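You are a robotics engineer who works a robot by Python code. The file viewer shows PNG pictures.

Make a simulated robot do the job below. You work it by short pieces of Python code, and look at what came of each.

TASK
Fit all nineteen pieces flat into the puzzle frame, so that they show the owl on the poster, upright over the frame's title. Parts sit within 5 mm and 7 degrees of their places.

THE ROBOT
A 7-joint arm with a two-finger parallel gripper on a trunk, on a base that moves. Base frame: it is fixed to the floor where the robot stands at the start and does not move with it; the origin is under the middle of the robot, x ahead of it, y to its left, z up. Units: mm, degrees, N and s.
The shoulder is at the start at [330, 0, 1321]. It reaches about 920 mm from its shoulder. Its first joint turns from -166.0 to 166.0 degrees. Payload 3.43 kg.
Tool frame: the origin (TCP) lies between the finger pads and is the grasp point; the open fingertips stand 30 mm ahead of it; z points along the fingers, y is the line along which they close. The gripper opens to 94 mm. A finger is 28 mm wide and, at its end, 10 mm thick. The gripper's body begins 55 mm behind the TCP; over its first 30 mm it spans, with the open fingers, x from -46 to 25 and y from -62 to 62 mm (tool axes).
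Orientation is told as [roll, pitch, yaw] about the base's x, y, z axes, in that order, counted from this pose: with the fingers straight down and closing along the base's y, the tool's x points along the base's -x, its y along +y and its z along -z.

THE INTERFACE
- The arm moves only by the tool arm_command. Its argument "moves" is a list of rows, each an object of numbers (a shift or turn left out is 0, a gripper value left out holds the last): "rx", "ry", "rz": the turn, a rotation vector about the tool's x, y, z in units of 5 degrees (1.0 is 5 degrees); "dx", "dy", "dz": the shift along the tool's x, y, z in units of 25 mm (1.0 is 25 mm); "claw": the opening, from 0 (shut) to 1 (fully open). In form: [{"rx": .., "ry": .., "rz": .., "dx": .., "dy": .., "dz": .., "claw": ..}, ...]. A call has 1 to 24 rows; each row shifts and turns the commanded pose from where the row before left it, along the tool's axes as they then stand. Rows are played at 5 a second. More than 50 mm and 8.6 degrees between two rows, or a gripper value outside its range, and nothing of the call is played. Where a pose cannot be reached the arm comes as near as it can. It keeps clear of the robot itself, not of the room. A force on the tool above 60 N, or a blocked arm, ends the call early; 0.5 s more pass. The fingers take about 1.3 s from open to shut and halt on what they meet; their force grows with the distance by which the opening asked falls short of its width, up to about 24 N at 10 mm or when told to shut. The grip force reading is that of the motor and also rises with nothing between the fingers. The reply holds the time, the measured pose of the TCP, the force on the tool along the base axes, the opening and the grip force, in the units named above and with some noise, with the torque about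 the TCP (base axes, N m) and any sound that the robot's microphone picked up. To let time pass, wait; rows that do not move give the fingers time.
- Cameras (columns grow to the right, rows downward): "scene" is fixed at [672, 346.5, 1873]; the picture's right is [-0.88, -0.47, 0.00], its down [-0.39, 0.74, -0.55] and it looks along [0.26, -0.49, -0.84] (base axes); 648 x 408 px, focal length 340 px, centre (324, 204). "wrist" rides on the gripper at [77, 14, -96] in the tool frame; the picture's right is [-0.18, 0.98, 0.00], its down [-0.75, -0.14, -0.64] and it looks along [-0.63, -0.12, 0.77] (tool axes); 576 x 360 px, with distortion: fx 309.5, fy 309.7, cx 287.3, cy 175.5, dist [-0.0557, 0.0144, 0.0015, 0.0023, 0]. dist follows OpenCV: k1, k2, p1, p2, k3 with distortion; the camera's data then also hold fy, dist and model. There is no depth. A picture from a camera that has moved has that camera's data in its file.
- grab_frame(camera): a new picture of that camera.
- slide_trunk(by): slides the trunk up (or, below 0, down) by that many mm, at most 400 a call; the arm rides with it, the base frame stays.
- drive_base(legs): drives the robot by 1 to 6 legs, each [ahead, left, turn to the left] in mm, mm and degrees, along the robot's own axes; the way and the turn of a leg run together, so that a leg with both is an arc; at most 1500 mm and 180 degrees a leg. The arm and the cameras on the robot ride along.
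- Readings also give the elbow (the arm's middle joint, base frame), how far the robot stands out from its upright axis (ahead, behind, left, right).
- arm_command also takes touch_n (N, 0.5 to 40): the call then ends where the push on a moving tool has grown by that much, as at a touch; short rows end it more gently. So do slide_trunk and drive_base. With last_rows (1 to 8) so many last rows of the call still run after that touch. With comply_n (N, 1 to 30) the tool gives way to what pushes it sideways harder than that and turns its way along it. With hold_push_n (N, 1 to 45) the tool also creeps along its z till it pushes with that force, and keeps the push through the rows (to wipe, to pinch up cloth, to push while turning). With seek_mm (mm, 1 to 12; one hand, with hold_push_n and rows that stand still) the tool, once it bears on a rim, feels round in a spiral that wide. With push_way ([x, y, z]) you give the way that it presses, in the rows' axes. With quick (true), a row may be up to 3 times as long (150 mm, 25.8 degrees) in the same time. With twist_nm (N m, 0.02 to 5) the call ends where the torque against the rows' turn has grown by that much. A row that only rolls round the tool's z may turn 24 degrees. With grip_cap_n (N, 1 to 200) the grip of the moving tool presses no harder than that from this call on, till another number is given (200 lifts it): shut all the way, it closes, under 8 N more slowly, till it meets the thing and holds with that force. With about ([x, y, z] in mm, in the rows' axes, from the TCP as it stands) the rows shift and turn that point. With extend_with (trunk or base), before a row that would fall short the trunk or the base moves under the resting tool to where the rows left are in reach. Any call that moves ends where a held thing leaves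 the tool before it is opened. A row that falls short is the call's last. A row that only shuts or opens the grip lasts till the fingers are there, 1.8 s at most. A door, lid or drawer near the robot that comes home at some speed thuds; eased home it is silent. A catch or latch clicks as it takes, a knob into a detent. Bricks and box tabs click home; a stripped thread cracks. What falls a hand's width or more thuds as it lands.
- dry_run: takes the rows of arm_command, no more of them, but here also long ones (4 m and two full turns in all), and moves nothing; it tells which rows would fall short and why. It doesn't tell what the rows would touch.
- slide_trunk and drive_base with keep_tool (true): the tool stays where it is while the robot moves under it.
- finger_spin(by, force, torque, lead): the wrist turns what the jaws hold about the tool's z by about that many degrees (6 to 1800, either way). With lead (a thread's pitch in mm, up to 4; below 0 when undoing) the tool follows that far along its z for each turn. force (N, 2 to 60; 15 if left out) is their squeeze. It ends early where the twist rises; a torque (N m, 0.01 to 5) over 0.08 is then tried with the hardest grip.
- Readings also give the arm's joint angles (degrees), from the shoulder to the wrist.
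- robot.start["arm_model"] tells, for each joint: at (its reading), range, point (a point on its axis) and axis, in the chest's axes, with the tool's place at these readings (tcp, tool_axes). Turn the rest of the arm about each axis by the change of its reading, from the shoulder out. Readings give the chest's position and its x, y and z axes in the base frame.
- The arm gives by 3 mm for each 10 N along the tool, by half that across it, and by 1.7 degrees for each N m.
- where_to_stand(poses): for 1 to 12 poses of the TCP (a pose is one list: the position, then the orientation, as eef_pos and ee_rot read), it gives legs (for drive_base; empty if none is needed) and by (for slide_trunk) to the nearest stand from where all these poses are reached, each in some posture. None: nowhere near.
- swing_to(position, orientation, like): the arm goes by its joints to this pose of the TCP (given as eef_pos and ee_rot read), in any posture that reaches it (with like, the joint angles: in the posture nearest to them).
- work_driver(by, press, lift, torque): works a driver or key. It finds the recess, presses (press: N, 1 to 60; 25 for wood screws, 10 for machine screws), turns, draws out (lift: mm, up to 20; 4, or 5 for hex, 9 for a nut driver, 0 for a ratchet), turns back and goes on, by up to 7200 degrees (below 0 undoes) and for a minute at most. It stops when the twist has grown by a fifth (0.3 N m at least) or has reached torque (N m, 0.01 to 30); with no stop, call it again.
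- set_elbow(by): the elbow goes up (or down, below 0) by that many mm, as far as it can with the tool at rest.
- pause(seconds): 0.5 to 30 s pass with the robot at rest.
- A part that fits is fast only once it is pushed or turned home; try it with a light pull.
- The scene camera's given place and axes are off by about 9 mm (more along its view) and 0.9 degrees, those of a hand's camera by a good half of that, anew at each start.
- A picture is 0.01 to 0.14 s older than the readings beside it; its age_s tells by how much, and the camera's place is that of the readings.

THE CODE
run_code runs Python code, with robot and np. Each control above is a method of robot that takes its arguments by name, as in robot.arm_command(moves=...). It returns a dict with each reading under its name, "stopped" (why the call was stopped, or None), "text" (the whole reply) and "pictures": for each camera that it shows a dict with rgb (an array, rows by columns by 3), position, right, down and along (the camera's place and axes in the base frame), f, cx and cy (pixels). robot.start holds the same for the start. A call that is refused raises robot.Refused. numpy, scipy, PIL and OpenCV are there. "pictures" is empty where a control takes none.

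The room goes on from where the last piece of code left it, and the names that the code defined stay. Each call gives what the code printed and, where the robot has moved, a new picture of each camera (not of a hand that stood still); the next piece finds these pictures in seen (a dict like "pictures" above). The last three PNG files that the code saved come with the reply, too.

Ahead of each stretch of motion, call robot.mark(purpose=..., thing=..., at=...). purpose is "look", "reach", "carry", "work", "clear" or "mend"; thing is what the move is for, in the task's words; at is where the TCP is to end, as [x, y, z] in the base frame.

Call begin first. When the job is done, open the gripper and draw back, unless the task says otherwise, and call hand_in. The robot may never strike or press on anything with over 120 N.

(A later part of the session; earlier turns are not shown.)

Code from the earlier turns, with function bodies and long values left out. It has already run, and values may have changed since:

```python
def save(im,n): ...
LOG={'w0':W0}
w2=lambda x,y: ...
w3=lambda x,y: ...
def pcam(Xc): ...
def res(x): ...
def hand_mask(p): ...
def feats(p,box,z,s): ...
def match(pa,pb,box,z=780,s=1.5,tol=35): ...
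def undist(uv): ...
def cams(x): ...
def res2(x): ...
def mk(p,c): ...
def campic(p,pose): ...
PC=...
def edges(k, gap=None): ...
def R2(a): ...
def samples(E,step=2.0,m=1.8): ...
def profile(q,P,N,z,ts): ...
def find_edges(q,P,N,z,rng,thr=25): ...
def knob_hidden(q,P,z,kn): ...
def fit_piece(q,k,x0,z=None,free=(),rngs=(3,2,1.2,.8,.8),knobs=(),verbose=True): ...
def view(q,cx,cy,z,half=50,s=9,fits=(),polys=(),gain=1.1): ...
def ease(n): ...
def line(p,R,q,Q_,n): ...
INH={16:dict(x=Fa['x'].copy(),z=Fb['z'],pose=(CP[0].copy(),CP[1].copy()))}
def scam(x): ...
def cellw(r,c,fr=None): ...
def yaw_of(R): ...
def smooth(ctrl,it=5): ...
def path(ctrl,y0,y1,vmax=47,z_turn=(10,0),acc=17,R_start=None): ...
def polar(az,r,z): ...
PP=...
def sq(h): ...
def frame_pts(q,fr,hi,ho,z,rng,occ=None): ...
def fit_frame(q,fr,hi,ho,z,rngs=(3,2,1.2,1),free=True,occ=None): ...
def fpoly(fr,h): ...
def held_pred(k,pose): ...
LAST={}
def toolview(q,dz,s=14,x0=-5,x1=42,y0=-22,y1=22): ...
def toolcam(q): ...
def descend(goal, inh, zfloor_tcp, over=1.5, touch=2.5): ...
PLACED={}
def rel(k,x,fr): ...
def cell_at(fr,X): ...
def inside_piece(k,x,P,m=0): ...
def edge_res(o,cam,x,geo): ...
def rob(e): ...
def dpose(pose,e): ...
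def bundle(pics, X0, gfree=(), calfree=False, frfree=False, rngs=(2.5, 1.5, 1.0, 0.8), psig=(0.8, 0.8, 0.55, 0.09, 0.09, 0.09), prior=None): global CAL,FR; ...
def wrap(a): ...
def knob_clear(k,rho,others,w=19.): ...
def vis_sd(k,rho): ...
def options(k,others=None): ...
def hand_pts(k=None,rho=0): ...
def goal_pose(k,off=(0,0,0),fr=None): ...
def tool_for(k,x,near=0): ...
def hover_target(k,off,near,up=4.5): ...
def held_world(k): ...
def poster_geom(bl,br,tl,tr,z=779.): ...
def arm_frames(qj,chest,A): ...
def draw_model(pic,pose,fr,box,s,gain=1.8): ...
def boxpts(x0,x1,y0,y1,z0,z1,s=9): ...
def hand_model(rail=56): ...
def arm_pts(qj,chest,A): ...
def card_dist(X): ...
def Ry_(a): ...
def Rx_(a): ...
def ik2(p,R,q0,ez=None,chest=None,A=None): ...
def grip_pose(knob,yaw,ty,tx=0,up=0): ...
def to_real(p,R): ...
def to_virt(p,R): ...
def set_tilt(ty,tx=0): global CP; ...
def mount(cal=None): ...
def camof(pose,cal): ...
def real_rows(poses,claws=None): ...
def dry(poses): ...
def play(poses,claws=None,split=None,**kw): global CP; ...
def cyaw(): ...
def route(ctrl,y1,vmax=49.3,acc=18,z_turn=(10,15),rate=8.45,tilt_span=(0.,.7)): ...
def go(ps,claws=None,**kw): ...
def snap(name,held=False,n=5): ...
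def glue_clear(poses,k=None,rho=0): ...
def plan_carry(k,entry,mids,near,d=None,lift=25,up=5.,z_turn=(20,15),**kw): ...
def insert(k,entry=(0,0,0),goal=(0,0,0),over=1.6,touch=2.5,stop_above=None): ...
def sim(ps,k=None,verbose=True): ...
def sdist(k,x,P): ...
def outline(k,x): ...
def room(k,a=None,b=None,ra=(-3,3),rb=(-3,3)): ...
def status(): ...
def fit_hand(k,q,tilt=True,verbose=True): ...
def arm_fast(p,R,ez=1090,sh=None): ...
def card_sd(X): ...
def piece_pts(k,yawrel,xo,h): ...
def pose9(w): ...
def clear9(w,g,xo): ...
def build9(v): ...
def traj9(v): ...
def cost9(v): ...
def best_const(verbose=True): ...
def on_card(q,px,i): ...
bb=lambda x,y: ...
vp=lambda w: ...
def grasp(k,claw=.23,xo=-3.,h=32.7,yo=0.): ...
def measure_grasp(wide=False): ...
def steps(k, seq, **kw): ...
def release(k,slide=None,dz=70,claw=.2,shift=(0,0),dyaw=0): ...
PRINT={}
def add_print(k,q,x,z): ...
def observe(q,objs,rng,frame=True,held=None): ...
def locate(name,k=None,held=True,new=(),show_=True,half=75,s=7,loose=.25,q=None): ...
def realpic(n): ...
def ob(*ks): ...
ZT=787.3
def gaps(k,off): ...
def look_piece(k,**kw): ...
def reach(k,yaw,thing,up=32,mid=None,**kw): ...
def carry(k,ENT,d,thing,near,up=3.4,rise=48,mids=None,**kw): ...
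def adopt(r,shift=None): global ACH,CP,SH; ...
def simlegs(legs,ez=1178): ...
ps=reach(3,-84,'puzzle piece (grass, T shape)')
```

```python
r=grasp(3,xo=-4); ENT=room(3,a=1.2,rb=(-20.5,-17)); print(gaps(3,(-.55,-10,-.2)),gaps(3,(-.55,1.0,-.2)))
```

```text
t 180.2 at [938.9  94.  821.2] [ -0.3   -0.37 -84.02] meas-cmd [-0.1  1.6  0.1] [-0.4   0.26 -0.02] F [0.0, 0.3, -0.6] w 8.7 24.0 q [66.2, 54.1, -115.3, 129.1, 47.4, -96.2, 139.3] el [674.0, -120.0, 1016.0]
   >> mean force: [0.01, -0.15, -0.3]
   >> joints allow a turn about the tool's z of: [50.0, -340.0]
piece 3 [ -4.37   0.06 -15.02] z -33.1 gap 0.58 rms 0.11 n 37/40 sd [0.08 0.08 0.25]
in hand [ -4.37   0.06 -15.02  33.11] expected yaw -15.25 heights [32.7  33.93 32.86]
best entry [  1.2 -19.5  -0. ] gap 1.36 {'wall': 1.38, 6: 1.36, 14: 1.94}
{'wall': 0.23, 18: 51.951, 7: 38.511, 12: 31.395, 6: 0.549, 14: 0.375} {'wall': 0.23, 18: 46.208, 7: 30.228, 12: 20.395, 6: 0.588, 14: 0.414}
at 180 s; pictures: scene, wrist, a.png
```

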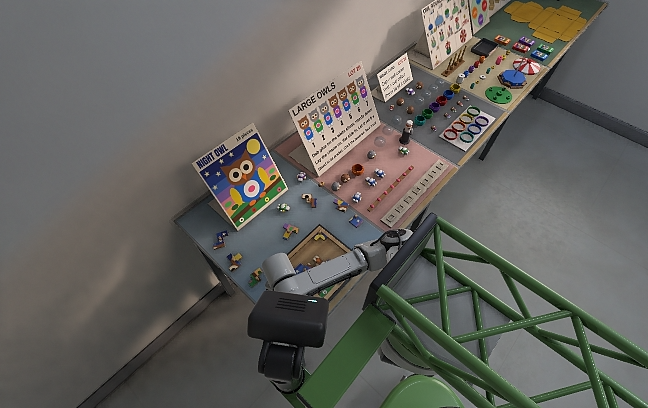

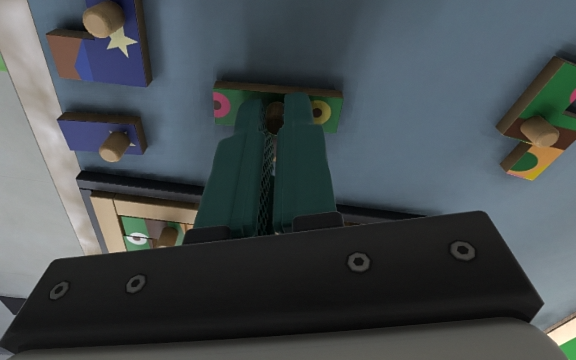

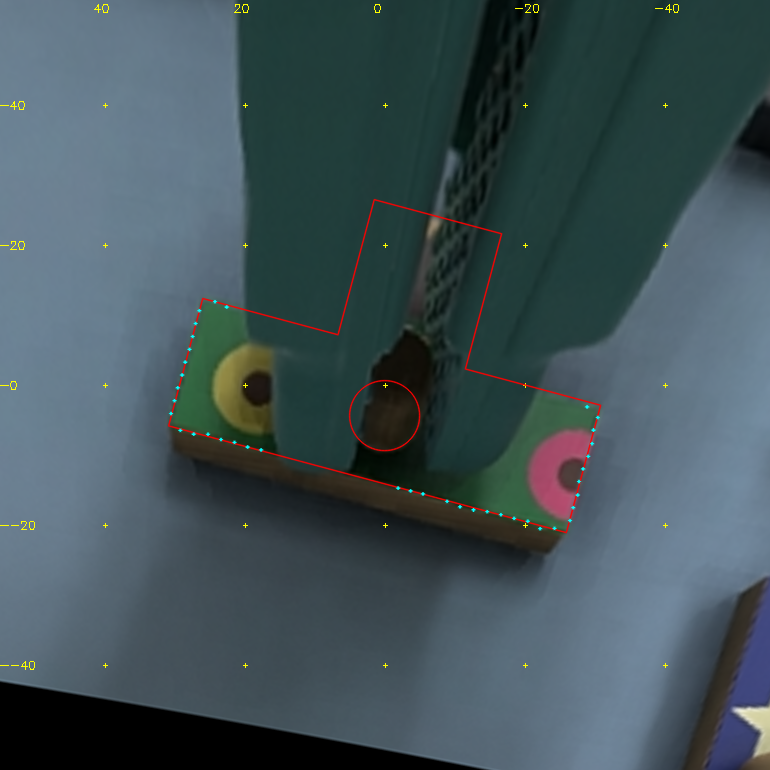

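```python
DF=np.array([0.3,0.8,.3]); ENT=(1.8,-19.5,0); ps=carry(3,ENT,(-1,0),'puzzle piece (grass, T shape)',0); print(len(ps),LAST['split']); r=go(ps,split=LAST['split']); locate('h3',3)
```

```text
18 rows, max step 20.4 mm 8.29 deg: every row is in reach
min clearances [289. 354. 573.  13. 146.] ik 0.0 q7 33.0 yaw 1
18 15
t 184.2 at [ 813.6 -108.4  837.2] [0.06 0.05 0.32] meas-cmd [0.6 1.7 0.5] [ 0.06  0.05 -0.19] F [0.9, 0.3, 0.3] w 8.7 23.4 q [93.3, 82.8, -127.9, 132.8, 57.2, -68.8, 34.2] el [514.0, -198.0, 1180.0]
   >> joints allow a turn about the tool's z of: [170.0, -220.0]
located [ 812.95 -109.7   837.01] [0.07 0.09 0.31] shift [-0.69 -1.33 -0.14] sd [0.05 0.11 0.13] vs cmd [-0.08  0.41  0.34] [ 0.07  0.09 -0.2 ]
   piece 7 n 88 [1.1  0.36 0.3 ] was [0.85 0.49 0.2 ] sd [0.17 0.11 0.21]
   in hand now [ -4.33   0.17 -15.33] 6dof [ -4.36   0.15 -15.36  33.16   0.11   0.98] was [ -4.37   0.06 -15.02  33.11]
   held piece vs slot [  2.27 -19.94  -0.2 ] top above placed tops 11.4
at 184 s; pictures: scene, wrist, a.png
```

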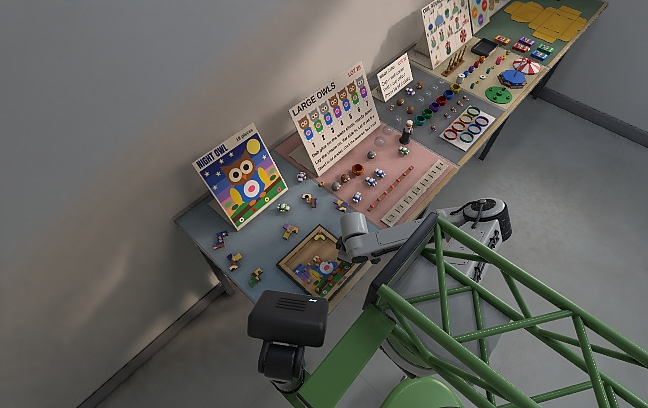

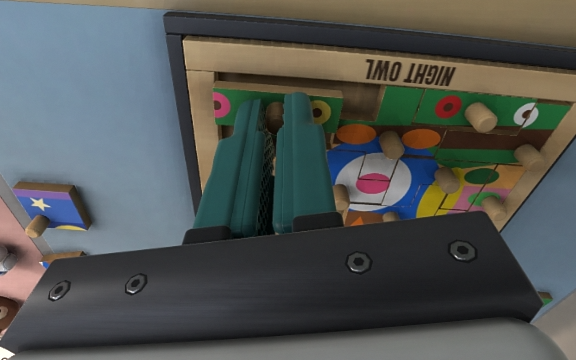

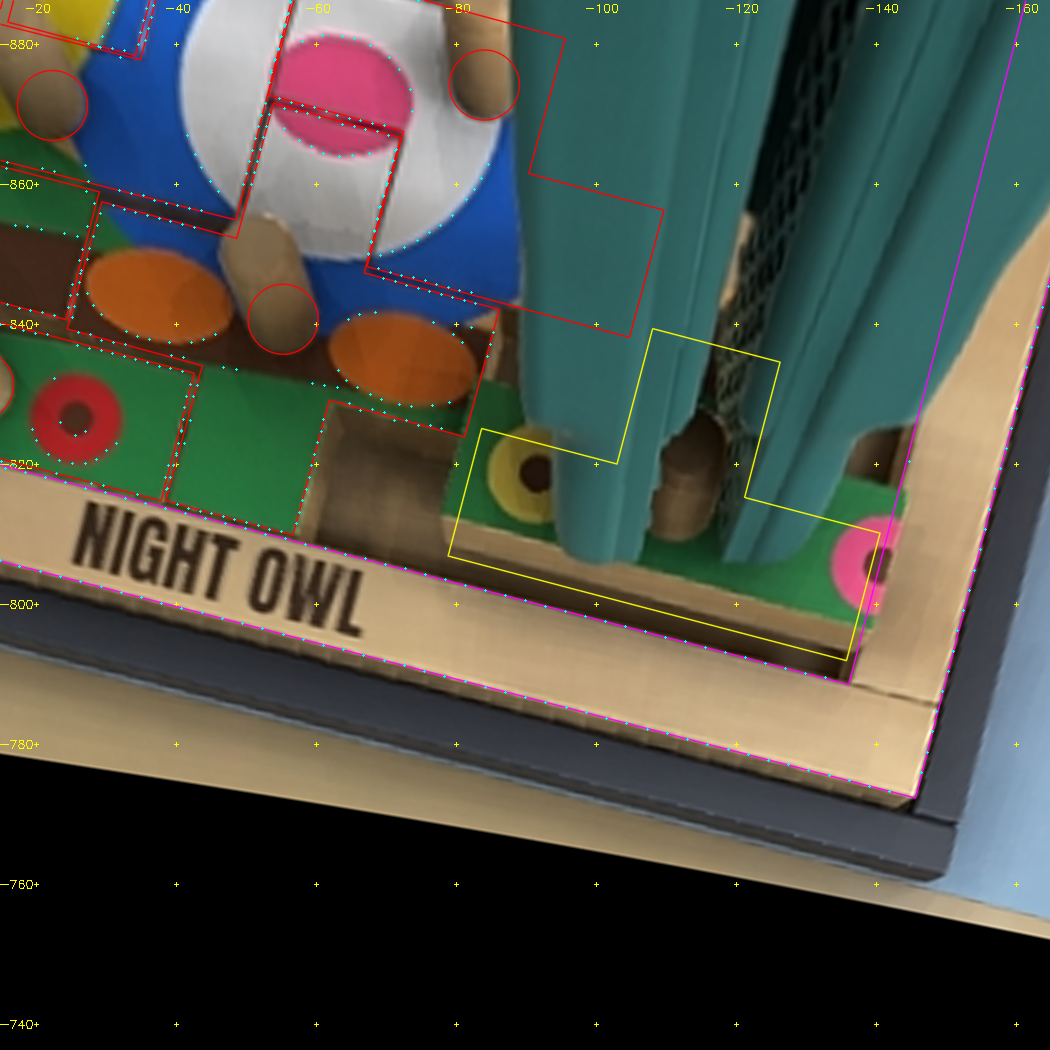

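```python
INH[3][:3]=[-4.35,.12,-15.25]
r=steps(3,[(2.1,-19.5,-.1,10.2),(2.1,-19.4,-.1,8.4),(2.1,-19.4,-.1,6.5),(1.6,-19.4,0,4.4),(.4,-19.5,0,2.6),(-.6,-19.6,0,1.6),(-1.05,-19.6,0,1.4),(-1.05,-19.6,0,1.4)],touch_n=3.5); locate('i3',3)
```

```text
t 186.0 at [ 810.8 -108.3  827.6] [ 0.09 -0.1   0.93] meas-cmd [1.  0.6 0.9] [ 0.1  -0.1  -0.01] F [0.6, -0.7, -0.1] w 8.7 23.5 q [93.5, 81.9, -129.2, 132.1, 55.7, -68.3, 33.7] el [511.0, -200.0, 1176.0]
   >> joints allow a turn about the tool's z of: [170.0, -220.0]
located [ 810.37 -108.77  827.46] [ 0.11 -0.04  0.79] shift [-0.47 -0.48 -0.15] sd [0.05 0.1  0.13] vs cmd [0.54 0.16 0.79] [ 0.11 -0.04 -0.15]
   in hand now [ -4.47  -0.1  -15.64] 6dof [ -4.66   0.03 -15.72  32.72  -0.     0.53] was [ -4.35   0.12 -15.25  33.11]
   held piece vs slot [ -0.39 -19.62   0.05] top above placed tops 1.8
at 186 s; pictures: scene, wrist, a.png
```

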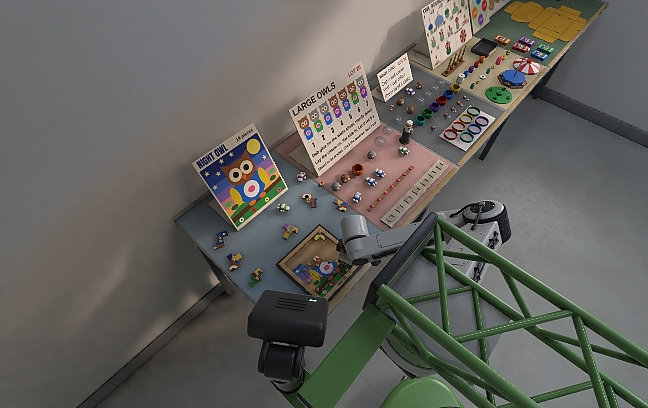

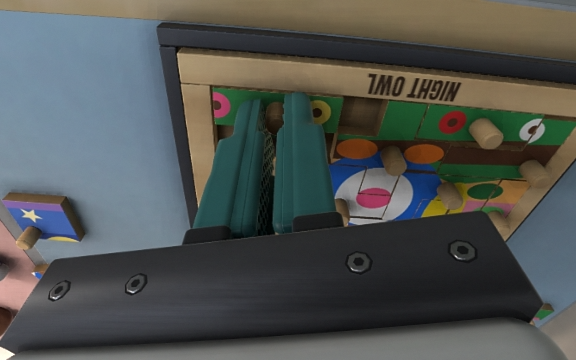

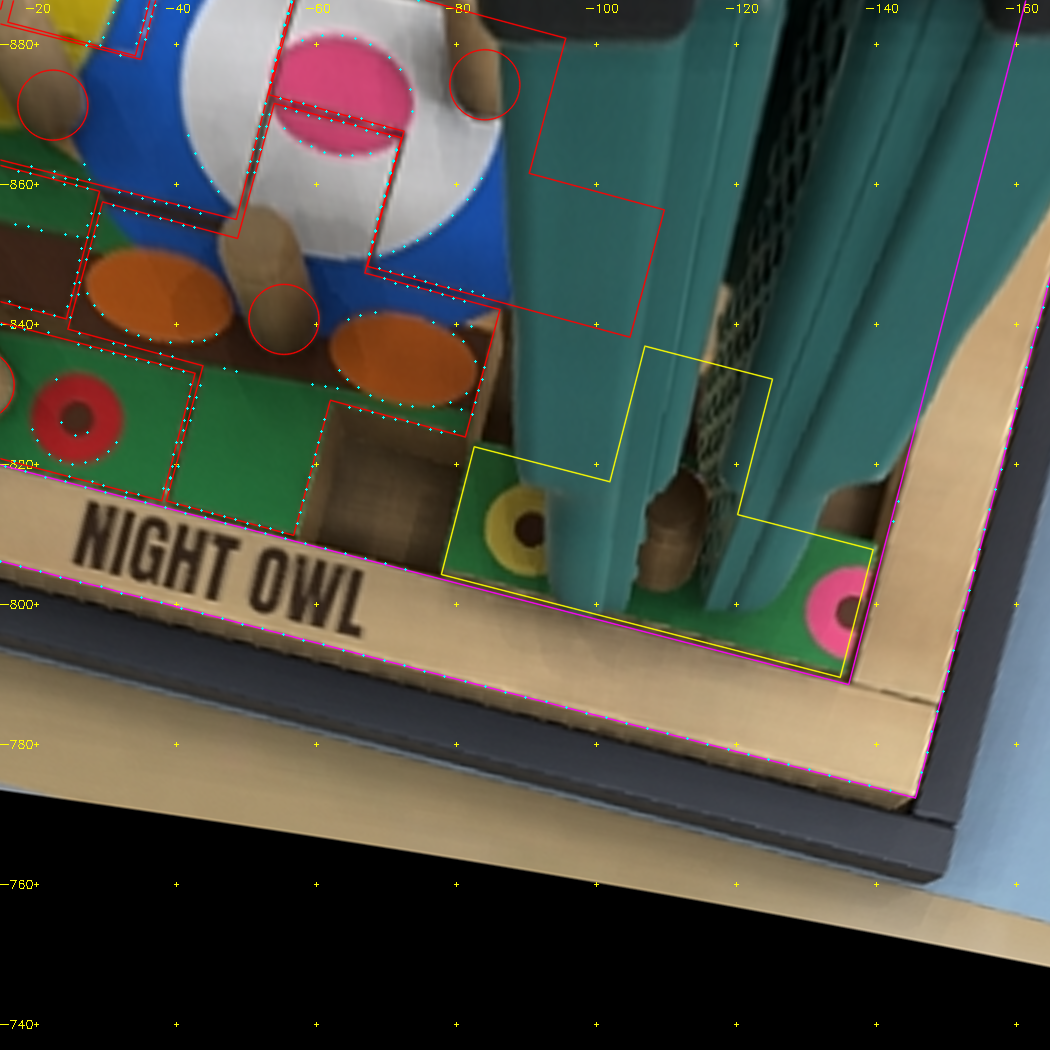

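```python
INH[3][:3]=[-4.42,0,-15.55]
r=steps(3,[(-1.0,-19.2,0,1.5),(-1.15,-18,0,1.4),(-1.15,-16,0,1.3),(-1.05,-12,0,1.2),(-.95,-7.5,0,1.2),(-.9,-3,0,1.1),(-.8,0,0,1),(-.7,1.2,0,.8),(-.7,1.3,0,0),(-.7,1.3,0,-.7),(-.7,1.3,0,-1.2)],touch_n=3.5); locate('d3',3)
```

```text
t 187.4 at [ 810.2 -103.7  827.4] [ 0.2  -0.14  1.33] meas-cmd [ -4.7 -15.3   3.7] [ 0.2  -0.13  0.15] F [2.4, 0.8, 0.6] w 8.7 24.0 q [93.6, 81.7, -129.4, 132.7, 55.2, -68.4, 33.8] el [509.0, -199.0, 1173.0]
   >> joints allow a turn about the tool's z of: [170.0, -220.0]
STOPPED stopped in row 5: the force on the tool changed by as much as was asked; the commanded pos (of 11)
located [ 810.94 -104.7   827.5 ] [ 0.2  -0.13  1.29] shift [ 0.75 -0.98  0.14] sd [0.05 0.11 0.13] vs cmd [1.35 2.27 0.14] [ 0.2  -0.13  0.11]
   in hand now [ -4.6   -0.04 -15.83] 6dof [ -4.67  -0.03 -15.67  32.75  -0.09  -1.6 ] was [ -4.42   0.   -15.55  33.11]
   held piece vs slot [ -0.84 -15.64   0.25] top above placed tops 1.9
at 187 s; pictures: scene, wrist, a.png
```

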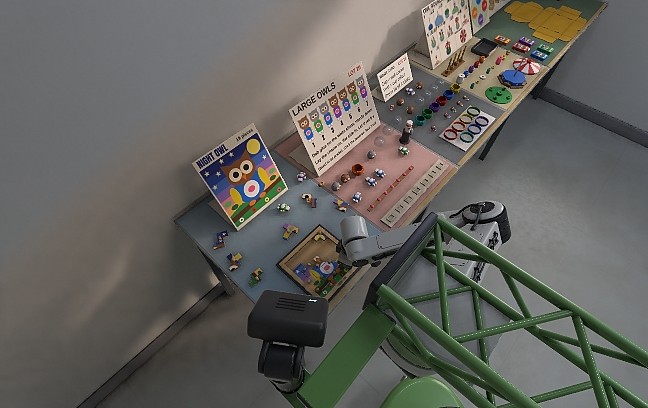

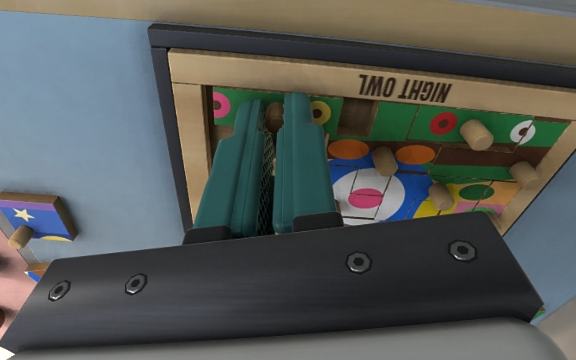

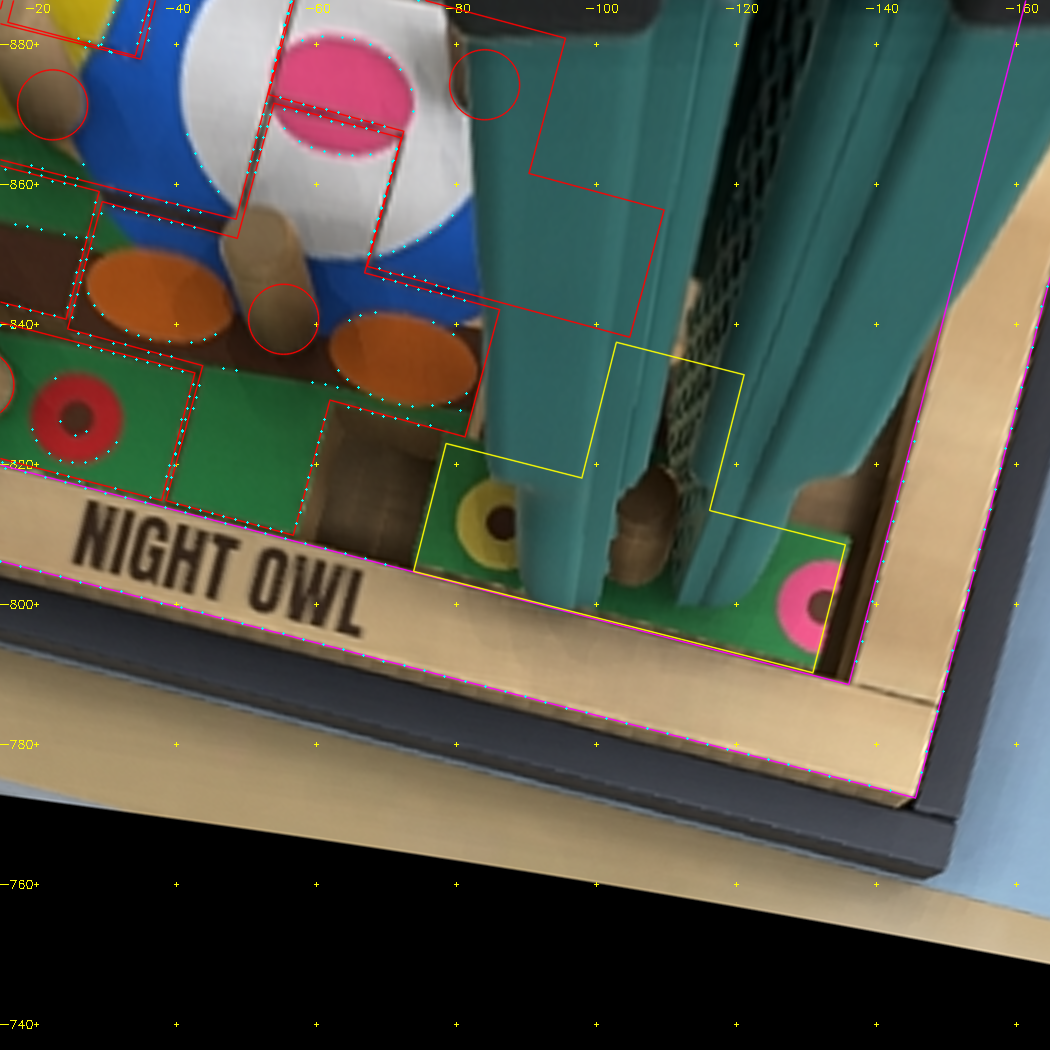

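```python
print(r['stopped']); INH[3][:3]=[-4.48,0,-15.7]
r=steps(3,[(-.6,-14,0,1.6),(-.5,-10,0,1.4),(-.5,-6,0,1.2),(-.5,-2,0,1.1),(-.5,.4,0,1),(-.5,1.2,0,.8),(-.5,1.3,0,0),(-.5,1.3,0,-.7),(-.5,1.3,0,-1.2)],touch_n=4); locate('d3',3)
```

```text
stopped in row 5: the force on the tool changed by as much as was asked; the commanded pose now lies on the row's line, as far along as the tool got
t 189.6 at [814.3 -90.  825.2] [0.11 0.   1.32] meas-cmd [-0.   0.5  1. ] [0.11 0.   0.24] F [-0.7, -0.3, 1.0] w 8.7 24.5 q [92.5, 80.6, -129.8, 133.6, 53.9, -69.9, 36.2] el [516.0, -197.0, 1164.0]
   >> joints allow a turn about the tool's z of: [170.0, -220.0]
STOPPED stopped in row 8: the force on the tool changed by as much as was asked; the commanded pos (of 9)
located [814.84 -90.45 825.84] [0.06 0.05 1.25] shift [ 0.55 -0.43  0.6 ] sd [0.04 0.11 0.1 ] vs cmd [0.55 0.09 0.6 ] [0.06 0.05 0.17]
   in hand now [ -4.98   0.1  -15.62] 6dof [ -4.89  -0.01 -15.41  33.02  -0.11  -2.11] was [ -4.48   0.   -15.7   33.11]
   held piece vs slot [-0.77 -0.99  0.06] top above placed tops 0.2
at 190 s; pictures: scene, wrist, a.png
```

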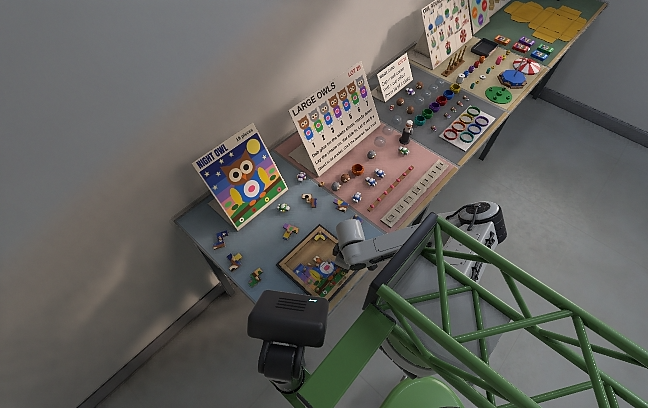

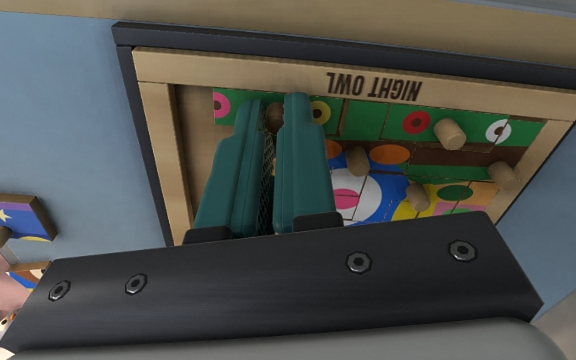

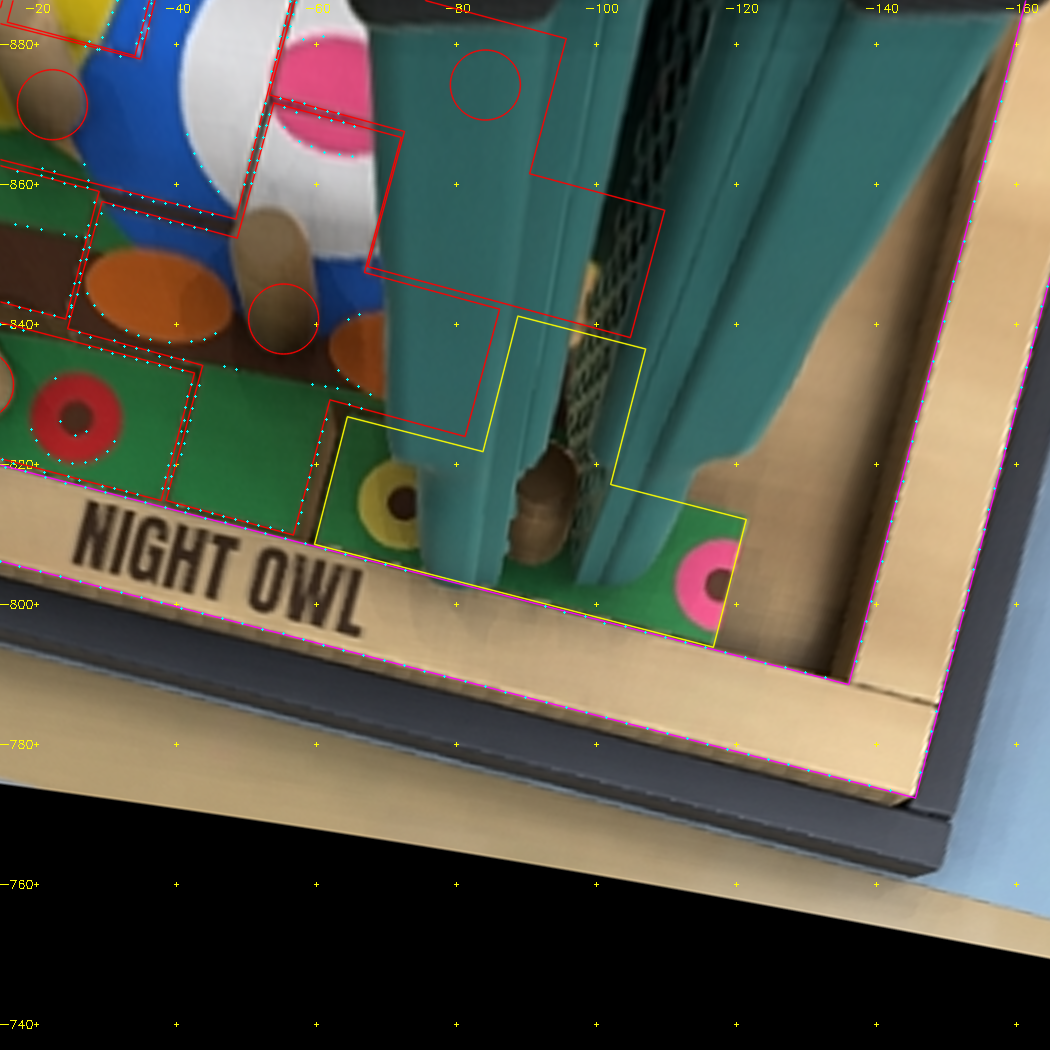

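```python
INH[3][:3]=[-4.7,0,-15.6]
r=release(3,slide=(0.2,2.3,0),dz=64,dyaw=-10); locate('v3',3,held=False,new=(3,),loose=.4); status()
PC[2]=(PC[2][0],(7,8)); PP[2]=(1062,84,-108); print(PC[2])
q=LOG['p3a']; 
for kn in ((7,8),):
    F=fit_piece(q,2,PP[2],z=ZT,rngs=(6,5,4,3,2,1.2,.8))
save(view(q,*F['x'][:2],ZT,55,7,[(2,F)],gain=1.3),'b.png')
```

```text
t 192.2 at [814.  -84.9 889.3] [-0.14  0.06 -8.69] meas-cmd [-1.1  3.5 -0.2] [-0.13  0.08  0.23] F [-0.1, -0.7, 0.0] w 18.9 0.0 q [94.3, 84.5, -121.3, 140.9, 61.5, -75.6, 46.9] el [506.0, -200.0, 1194.0]
   >> joints allow a turn about the tool's z of: [140.0, -240.0]
located [815.11 -86.16 889.72] [-0.13  0.05 -8.74] shift [ 1.11 -1.28  0.42] sd [0.11 0.19 0.12] vs cmd [0.05 2.21 0.19] [-0.12  0.07  0.17]
   piece 15 n 119 [ 1.03 -0.39  0.04] was [ 0.76 -0.24  0.18] sd [0.13 0.09 0.2 ]
   piece 9 n 107 [ 1.54  0.52 -0.2 ] was [ 1.58  0.28 -0.13] sd [0.09 0.14 0.17]
   piece 6 n 108 [-0.27  1.52 -0.58] was [-0.14  0.76 -0.65] sd [0.07 0.12 0.16]
   piece 14 n 47 [-0.6   0.8  -0.56] was [-0.57  1.23 -0.63] sd [0.12 0.15 0.24]
   piece 3 n 108 [-0.26  2.29  0.2 ] was [-0.78  1.25  0.16] sd [0.08 0.1  0.17]
{16: [1.4, 0.6, 0.0], 15: [1.0, -0.4, 0.0], 17: [0.6, -0.4, -0.2], 18: [0.4, 0.0, -0.3], 7: [1.0, 0.5, 0.3], 9: [1.5, 0.5, -0.2], 12: [-0.2, 0.8, -0.1], 6: [-0.3, 1.5, -0.6], 14: [-0.6, 0.8, -0.6], 3: [-0.3, 2.3, 0.2]}
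([(8, 8), (7, 8), (7, 7), (6, 7)], (7, 8))
piece 2 [1061.23   83.85 -111.35] z 787.3 gap 0.58 rms 0.16 n 76/93 sd [0.05 0.07 0.16]
at 192 s; pictures: scene, wrist, a.png, b.png
```

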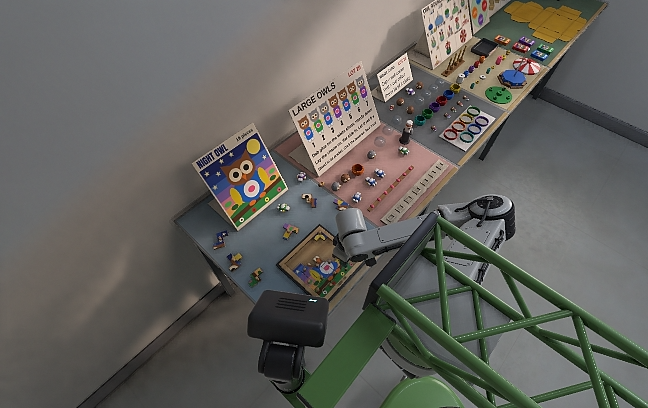

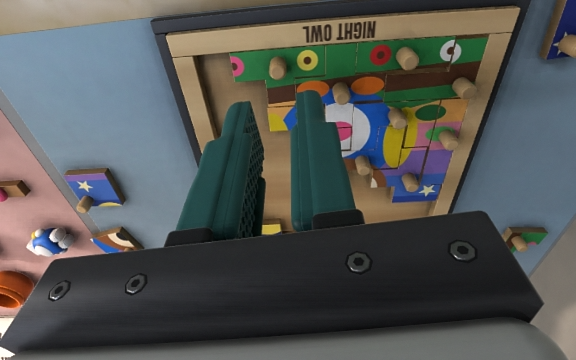

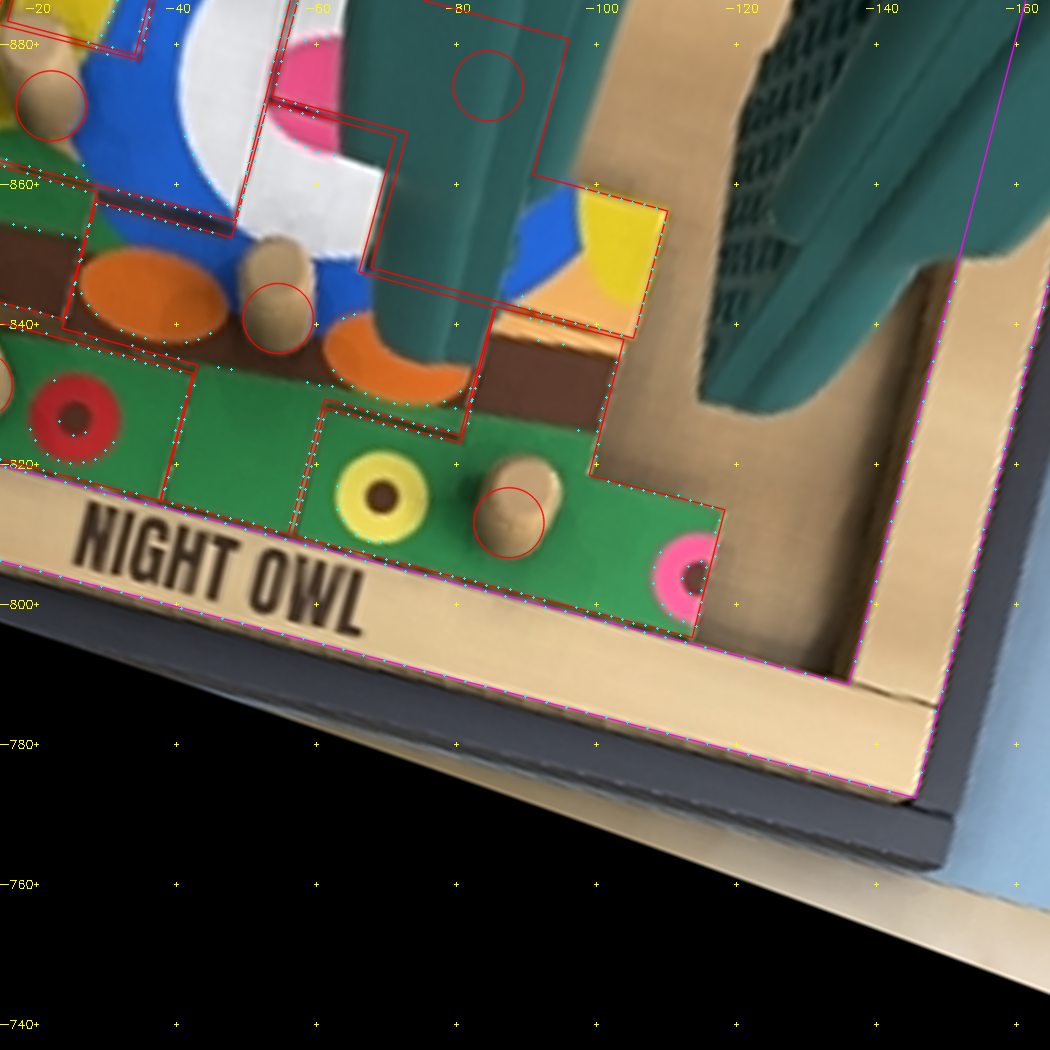

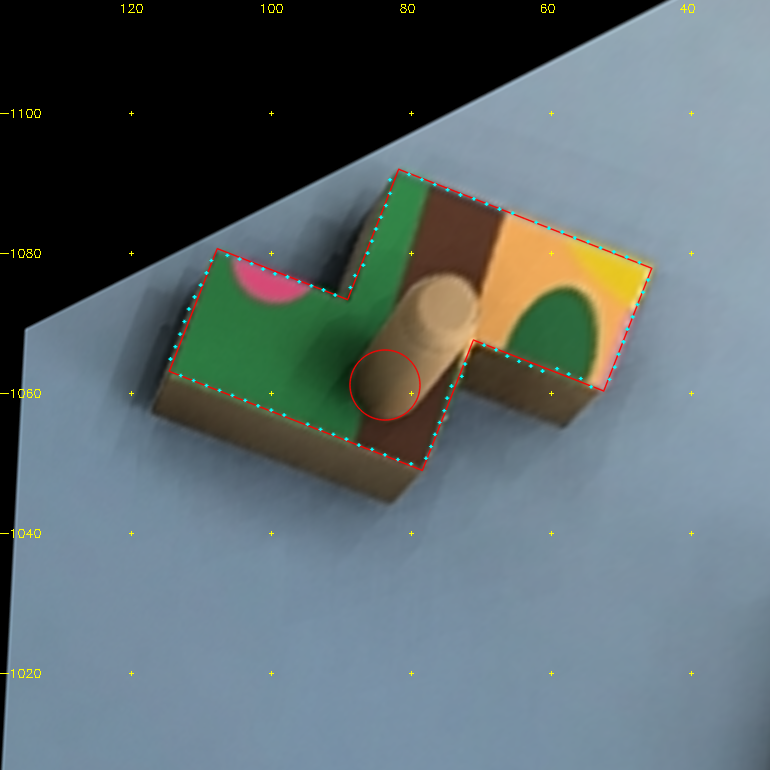

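```python
PP[2]=tuple(F['x']); PRINT.pop(2,None) if isinstance(PRINT,dict) else None
options(2); options(8,list(PLACED)+[2]); options(11,list(PLACED)+[2,8]); options(13,list(PLACED)+[2,8,11]); options(1,list(PLACED)+[2,8,11,13])
```

```text
piece 2 yaw -111 turn 97
  [-180 pick 68 place 165 clr 17 sd 0.34] [-165 pick 83 place -179 clr 20 sd 0.24] [-150 pick 98 place -164 clr 20 sd 0.23] [-135 pick 113 place -149 clr 18 sd 0.23] [-120 pick 128 place -134 clr 16 sd 0.23] [-105 pick 143 place -119 clr 17 sd 0.16] [-90 pick 158 place -104 clr 20 sd 0.14] [-75 pick 173 place -89 clr 20 sd 0.13] [-60 pick -171 place -74 clr 20 sd 0.10] [-45 pick -156 place -59 clr 20 sd 0.10] [-30 pick -141 place -44 clr 19 sd 0.11] [-15 pick -126 place -29 clr 16 sd 0.11] [0 pick -111 place -14 clr 17 sd 0.11] [15 pick -96 place 0 clr 20 sd 0.17] [30 pick -81 place 15 clr 20 sd 0.23] [45 pick -66 place 30 clr 18 sd 0.35] [60 pick -51 place 45 clr 16 sd 0.67] [75 pick -36 place 60 clr 17 sd 0.94] [90 pick -21 place 75 clr 20 sd 0.96] [105 pick -6 place 90 clr 20 sd 0.90] [120 pick 8 place 105 clr 20 sd 0.18] [135 pick 23 place 120 clr 20 sd 0.22] [150 pick 38 place 135 clr 19 sd 0.71] [165 pick 53 place 150 clr 16 sd 0.52]
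piece 8 yaw 4 turn -18
  [-180 pick -176 place 165 clr 16 sd 0.13] [-165 pick -161 place -179 clr 14 sd 0.14] [-150 pick -146 place -164 clr 12 sd 0.13] [-135 pick -131 place -149 clr 12 sd 0.14] [-120 pick -116 place -134 clr 15 sd 0.14] [-105 pick -101 place -119 clr 16 sd 0.15] [-90 pick -86 place -104 clr 17 sd 0.15] [-75 pick -71 place -89 clr 19 sd 0.23] [-60 pick -56 place -74 clr 15 sd 0.15] [-45 pick -41 place -59 clr 12 sd 0.14] [-30 pick -26 place -44 clr 12 sd 0.14] [-15 pick -11 place -29 clr 14 sd 0.14] [0 pick 3 place -14 clr 16 sd 0.13] [15 pick 18 place 0 clr 14 sd 0.13] [30 pick 33 place 15 clr 12 sd 0.12] [45 pick 48 place 30 clr 12 sd 0.15] [60 pick 63 place 45 clr 15 sd 0.17] [75 pick 78 place 60 clr 16 sd 0.16] [90 pick 93 place 75 clr 17 sd 0.16] [105 pick 108 place 90 clr 19 sd 0.15] [120 pick 123 place 105 clr 15 sd 0.15] [135 pick 138 place 120 clr 12 sd 0.16] [150 pick 153 place 135 clr 12 sd 0.17] [165 pick 168 place 150 clr 14 sd 0.14]
piece 11 yaw 90 turn -104
  [-180 pick -90 place 165 clr 20 sd 0.17] [-165 pick -75 place -179 clr 17 sd 0.31] [-150 pick -60 place -164 clr 16 sd 0.37] [-135 pick -45 place -149 clr 18 sd 0.35] [-120 pick -30 place -134 clr 19 sd 0.32] [-105 pick -15 place -119 clr 16 sd 0.30] [-90 pick 0 place -104 clr 17 sd 0.24] [-75 pick 14 place -89 clr 16 sd 0.20] [-60 pick 29 place -74 clr 19 sd 0.11] [-45 pick 44 place -59 clr 18 sd 0.11] [-30 pick 59 place -44 clr 16 sd 0.11] [-15 pick 74 place -29 clr 17 sd 0.10] [0 pick 89 place -14 clr 20 sd 0.10] [15 pick 104 place 0 clr 17 sd 0.11] [30 pick 119 place 15 clr 16 sd 0.11] [45 pick 134 place 30 clr 18 sd 0.12] [60 pick 149 place 45 clr 19 sd 0.12] [75 pick 164 place 60 clr 16 sd 0.13] [90 pick 179 place 75 clr 17 sd 0.14] [105 pick -165 place 90 clr 16 sd 0.19] [120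 pick -150 place 105 clr 19 sd 0.32] [135 pick -135 place 120 clr 18 sd 0.48] [150 pick -120 place 135 clr 16 sd 0.68] [165 pick -105 place 150 clr 17 sd 0.20]
piece 13 yaw -15 turn 0
  [-180 pick 165 place 165 clr 17 sd 0.95] [-165 pick -179 place -179 clr 19 sd 0.58] [-150 pick -164 place -164 clr 15 sd 0.24] [-135 pick -149 place -149 clr 12 sd 0.22] [-120 pick -134 place -134 clr 12 sd 0.20] [-105 pick -119 place -119 clr 14 sd 0.18] [-90 pick -104 place -104 clr 16 sd 0.15] [-75 pick -89 place -89 clr 14 sd 0.12] [-60 pick -74 place -74 clr 12 sd 0.11] [-45 pick -59 place -59 clr 12 sd 0.11] [-30 pick -44 place -44 clr 15 sd 0.11] [-15 pick -29 place -29 clr 16 sd 0.12] [0 pick -14 place -14 clr 17 sd 0.12] [15 pick 0 place 0 clr 19 sd 0.12] [30 pick 15 place 15 clr 15 sd 0.13] [45 pick 30 place 30 clr 12 sd 0.17] [60 pick 45 place 45 clr 12 sd 0.21] [75 pick 60 place 60 clr 14 sd 0.25] [90 pick 75 place 75 clr 16 sd 0.25] [105 pick 90 place 90 clr 14 sd 0.37] [120 pick 105 place 105 clr 12 sd 0.56] [135 pick 120 place 120 clr 12 sd 0.86] [150 pick 135 place 135 clr 15 sd 2.47] [165 pick 150 place 150 clr 16 sd 1.31]
piece 1 yaw -17 turn 2
  [-180 pick 163 place 165 clr 17 sd 0.20] [-165 pick 178 place -179 clr 16 sd 0.20] [-150 pick -166 place -164 clr 15 sd 0.12] [-135 pick -151 place -149 clr 12 sd 0.13] [-120 pick -136 place -134 clr 12 sd 0.14] [-105 pick -121 place -119 clr 14 sd 0.14] [-90 pick -106 place -104 clr 16 sd 0.14] [-75 pick -91 place -89 clr 14 sd 0.13] [-60 pick -76 place -74 clr 12 sd 0.13] [-45 pick -61 place -59 clr 12 sd 0.19] [-30 pick -46 place -44 clr 15 sd 0.27] [-15 pick -31 place -29 clr 16 sd 0.20] [0 pick -16 place -14 clr 17 sd 0.17] [15 pick -1 place 0 clr 16 sd 0.15] [30 pick 13 place 15 clr 15 sd 0.13] [45 pick 28 place 30 clr 12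 sd 0.13] [60 pick 43 place 45 clr 12 sd 0.14] [75 pick 58 place 60 clr 14 sd 0.12] [90 pick 73 place 75 clr 16 sd 0.11] [105 pick 88 place 90 clr 14 sd 0.12] [120 pick 103 place 105 clr 12 sd 0.13] [135 pick 118 place 120 clr 12 sd 0.16] [150 pick 133 place 135 clr 15 sd 0.19] [165 pick 148 place 150 clr 16 sd 0.19]
at 192 s; pictures: none, as the robot has not moved
```

```python
DF=np.array([0.0,1.5,.3]); ps=reach(2,-84,'puzzle piece (lower right corner)'); r=go(ps,[.23]*len(ps)); look_piece(2)
```

```text
12 rows, max step 29.8 mm 8.16 deg: every row is in reach
min clearances [184. 256. 573.  33. 124.] ik 0.0 q7 126.0
t 195.1 at [1061.1   81.6  842.8] [ -0.1   -0.23 -83.97] meas-cmd [-0.4  2.2  0.5] [-0.24  0.08  0.03] F [0.9, -0.2, 0.7] w 22.5 0.0 q [48.0, 61.4, -100.7, 109.2, 59.5, -90.4, 134.2] el [776.0, -107.0, 1066.0]
   >> joints allow a turn about the tool's z of: [60.0, -320.0]
piece 2 [1060.37   83.04 -110.96] z 787.3 gap 0.58 rms 0.10 n 47/54 sd [0.07 0.1  0.23]
piece at [1060.4    83.13 -110.95] dz -0.05 offset [-0.72  1.56] above 55.4 rho 26.97
at 195 s; pictures: scene, wrist, a.png
```

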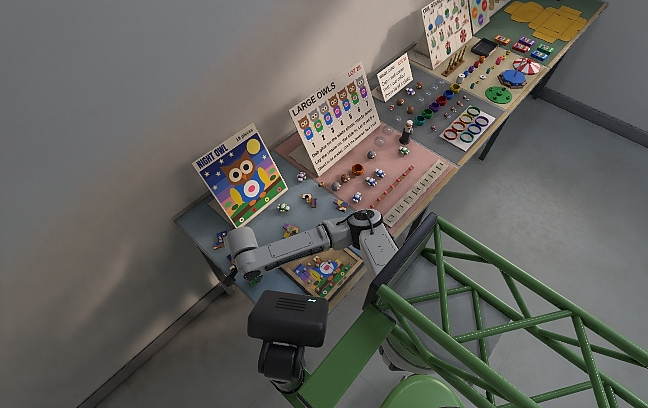

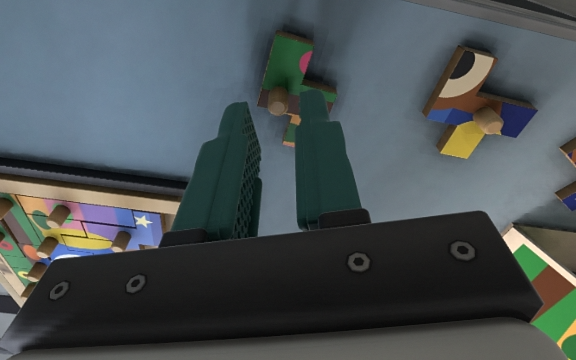

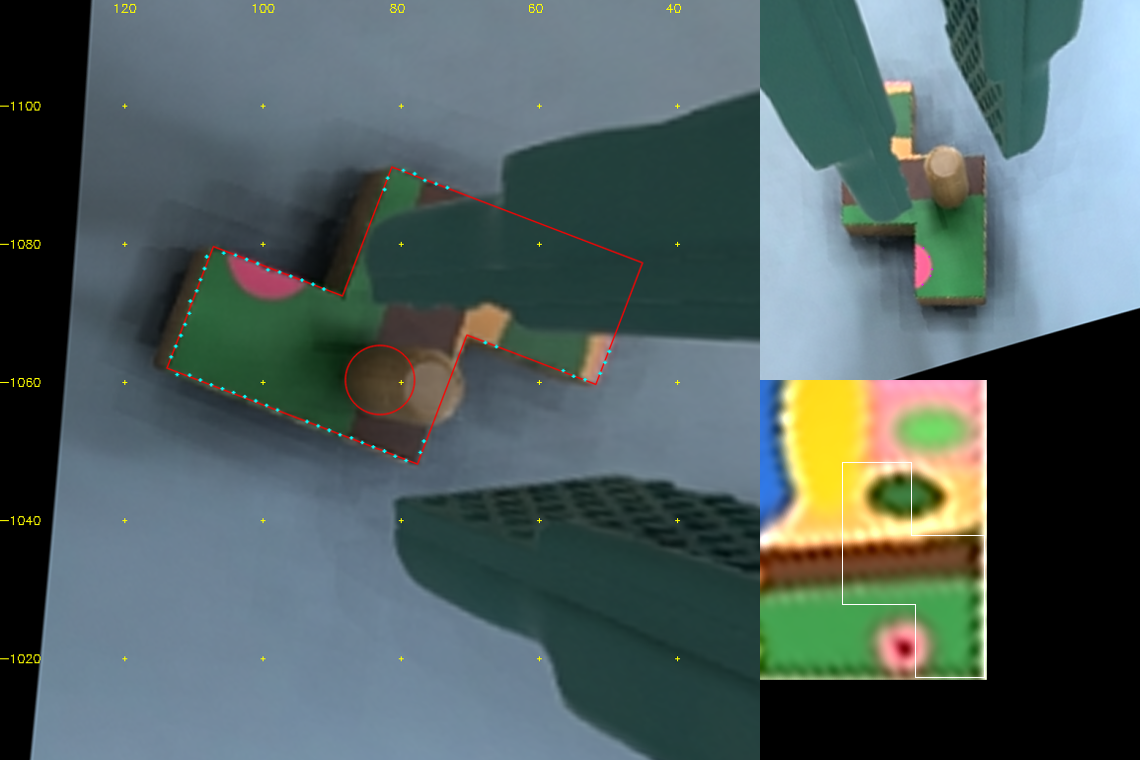

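```python
F1=fit_piece(LOG['p2a'],1,PP[1],z=ZT,rngs=(5,4,3,2,1.2,.8)); print(PP[1])
r=grasp(2,xo=-4); ENT=room(2,a=2.0)
```

```text
piece 1 [1172.06   64.19  -16.42] z 787.3 gap 0.58 rms 0.13 n 97/106 sd [0.04 0.05 0.11]
(np.float64(1172.6536861568807), np.float64(64.17591043496141), np.float64(-16.817760234310708))
t 197.4 at [1061.2   78.1  819. ] [ -0.07  -0.26 -83.92] meas-cmd [-0.   1.2 -0.6] [-0.27  0.04  0.08] F [0.3, -0.1, -0.3] w 9.3 24.3 q [48.1, 59.6, -102.2, 106.7, 57.4, -88.5, 132.6] el [770.0, -101.0, 1056.0]
   >> mean force: [0.06, -0.29, -0.16]
   >> joints allow a turn about the tool's z of: [70.0, -320.0]
piece 2 [ -4.7   -0.01 -27.33] z -32.2 gap 0.58 rms 0.08 n 40/40 sd [0.1  0.09 0.3 ]
in hand [ -4.7   -0.01 -27.33  32.21] expected yaw -26.97 heights [32.7  31.67 32.3 ]
best entry [ 2.    0.62 -0.9 ] gap 1.36 {'wall': 1.36, 14: 1.39, 3: 1.98}
at 197 s; pictures: scene, wrist, a.png
```

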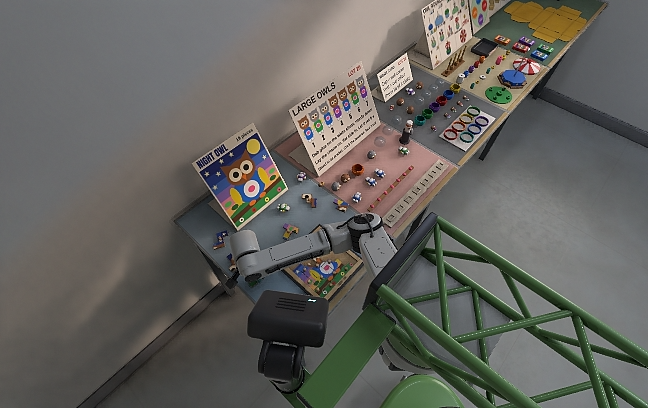

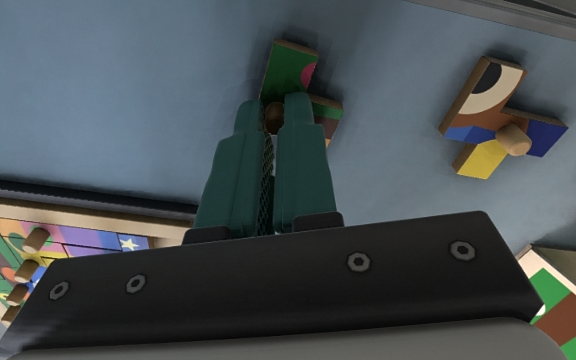

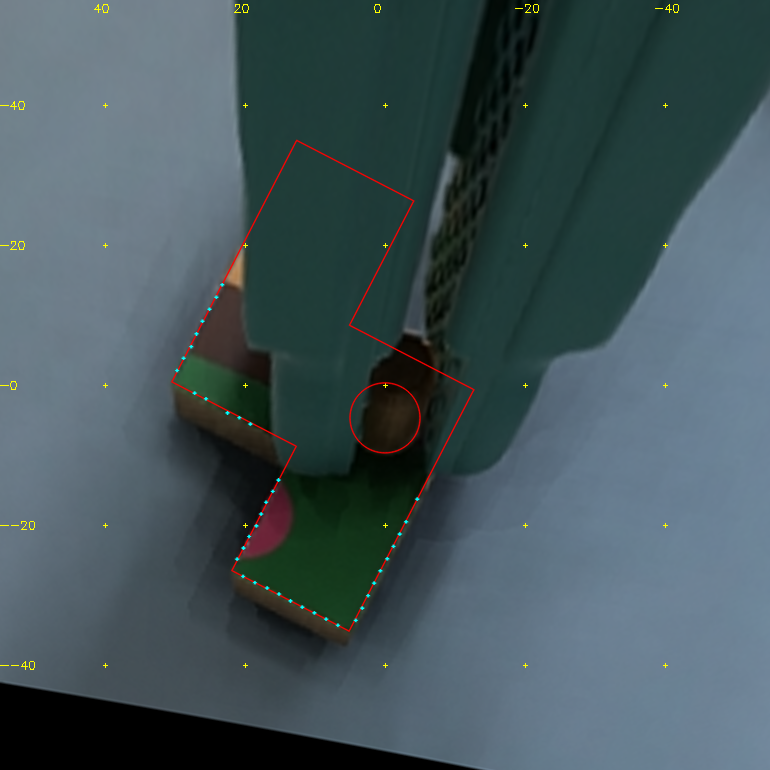

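```python
PP[1]=tuple(F1['x']); DF=np.array([0.2,0.5,.3]); ENT=(2.0,.5,-.4); ps=carry(2,ENT,(-1,0),'puzzle piece (lower right corner)',13); print(len(ps),LAST['split']); r=go(ps,split=LAST['split']); locate('h2',2)
```

```text
20 rows, max step 22.5 mm 7.90 deg: every row is in reach
min clearances [178. 251. 563.  12. 185.] ik 0.0 q7 18.0 yaw 12
20 17
t 201.9 at [ 827.4 -132.   835.5] [-0.24  0.03 12.23] meas-cmd [-0.5  1.2 -0.2] [-0.24 -0.02 -0.18] F [-0.1, 0.2, -0.6] w 9.3 23.7 q [91.6, 83.3, -126.2, 128.5, 60.1, -67.4, 19.3] el [523.0, -202.0, 1185.0]
   >> joints allow a turn about the tool's z of: [190.0, -200.0]
located [ 828.25 -133.23  836.08] [-0.17 -0.06 12.18] shift [ 0.86 -1.22  0.55] sd [0.07 0.07 0.16] vs cmd [ 0.36 -0.04  0.32] [-0.15 -0.1  -0.23]
   piece 14 n 98 [-0.59  1.2  -0.6 ] was [-0.6   0.8  -0.56] sd [0.1  0.09 0.17]
   in hand now [ -5.16   0.14 -25.44] 6dof [ -5.41   0.06 -25.85  32.21   0.07   1.68] was [ -4.7   -0.01 -27.33  32.21]
   held piece vs slot [ 3.16 -0.04 -0.63] top above placed tops 11.4
at 202 s; pictures: scene, wrist, a.png
```

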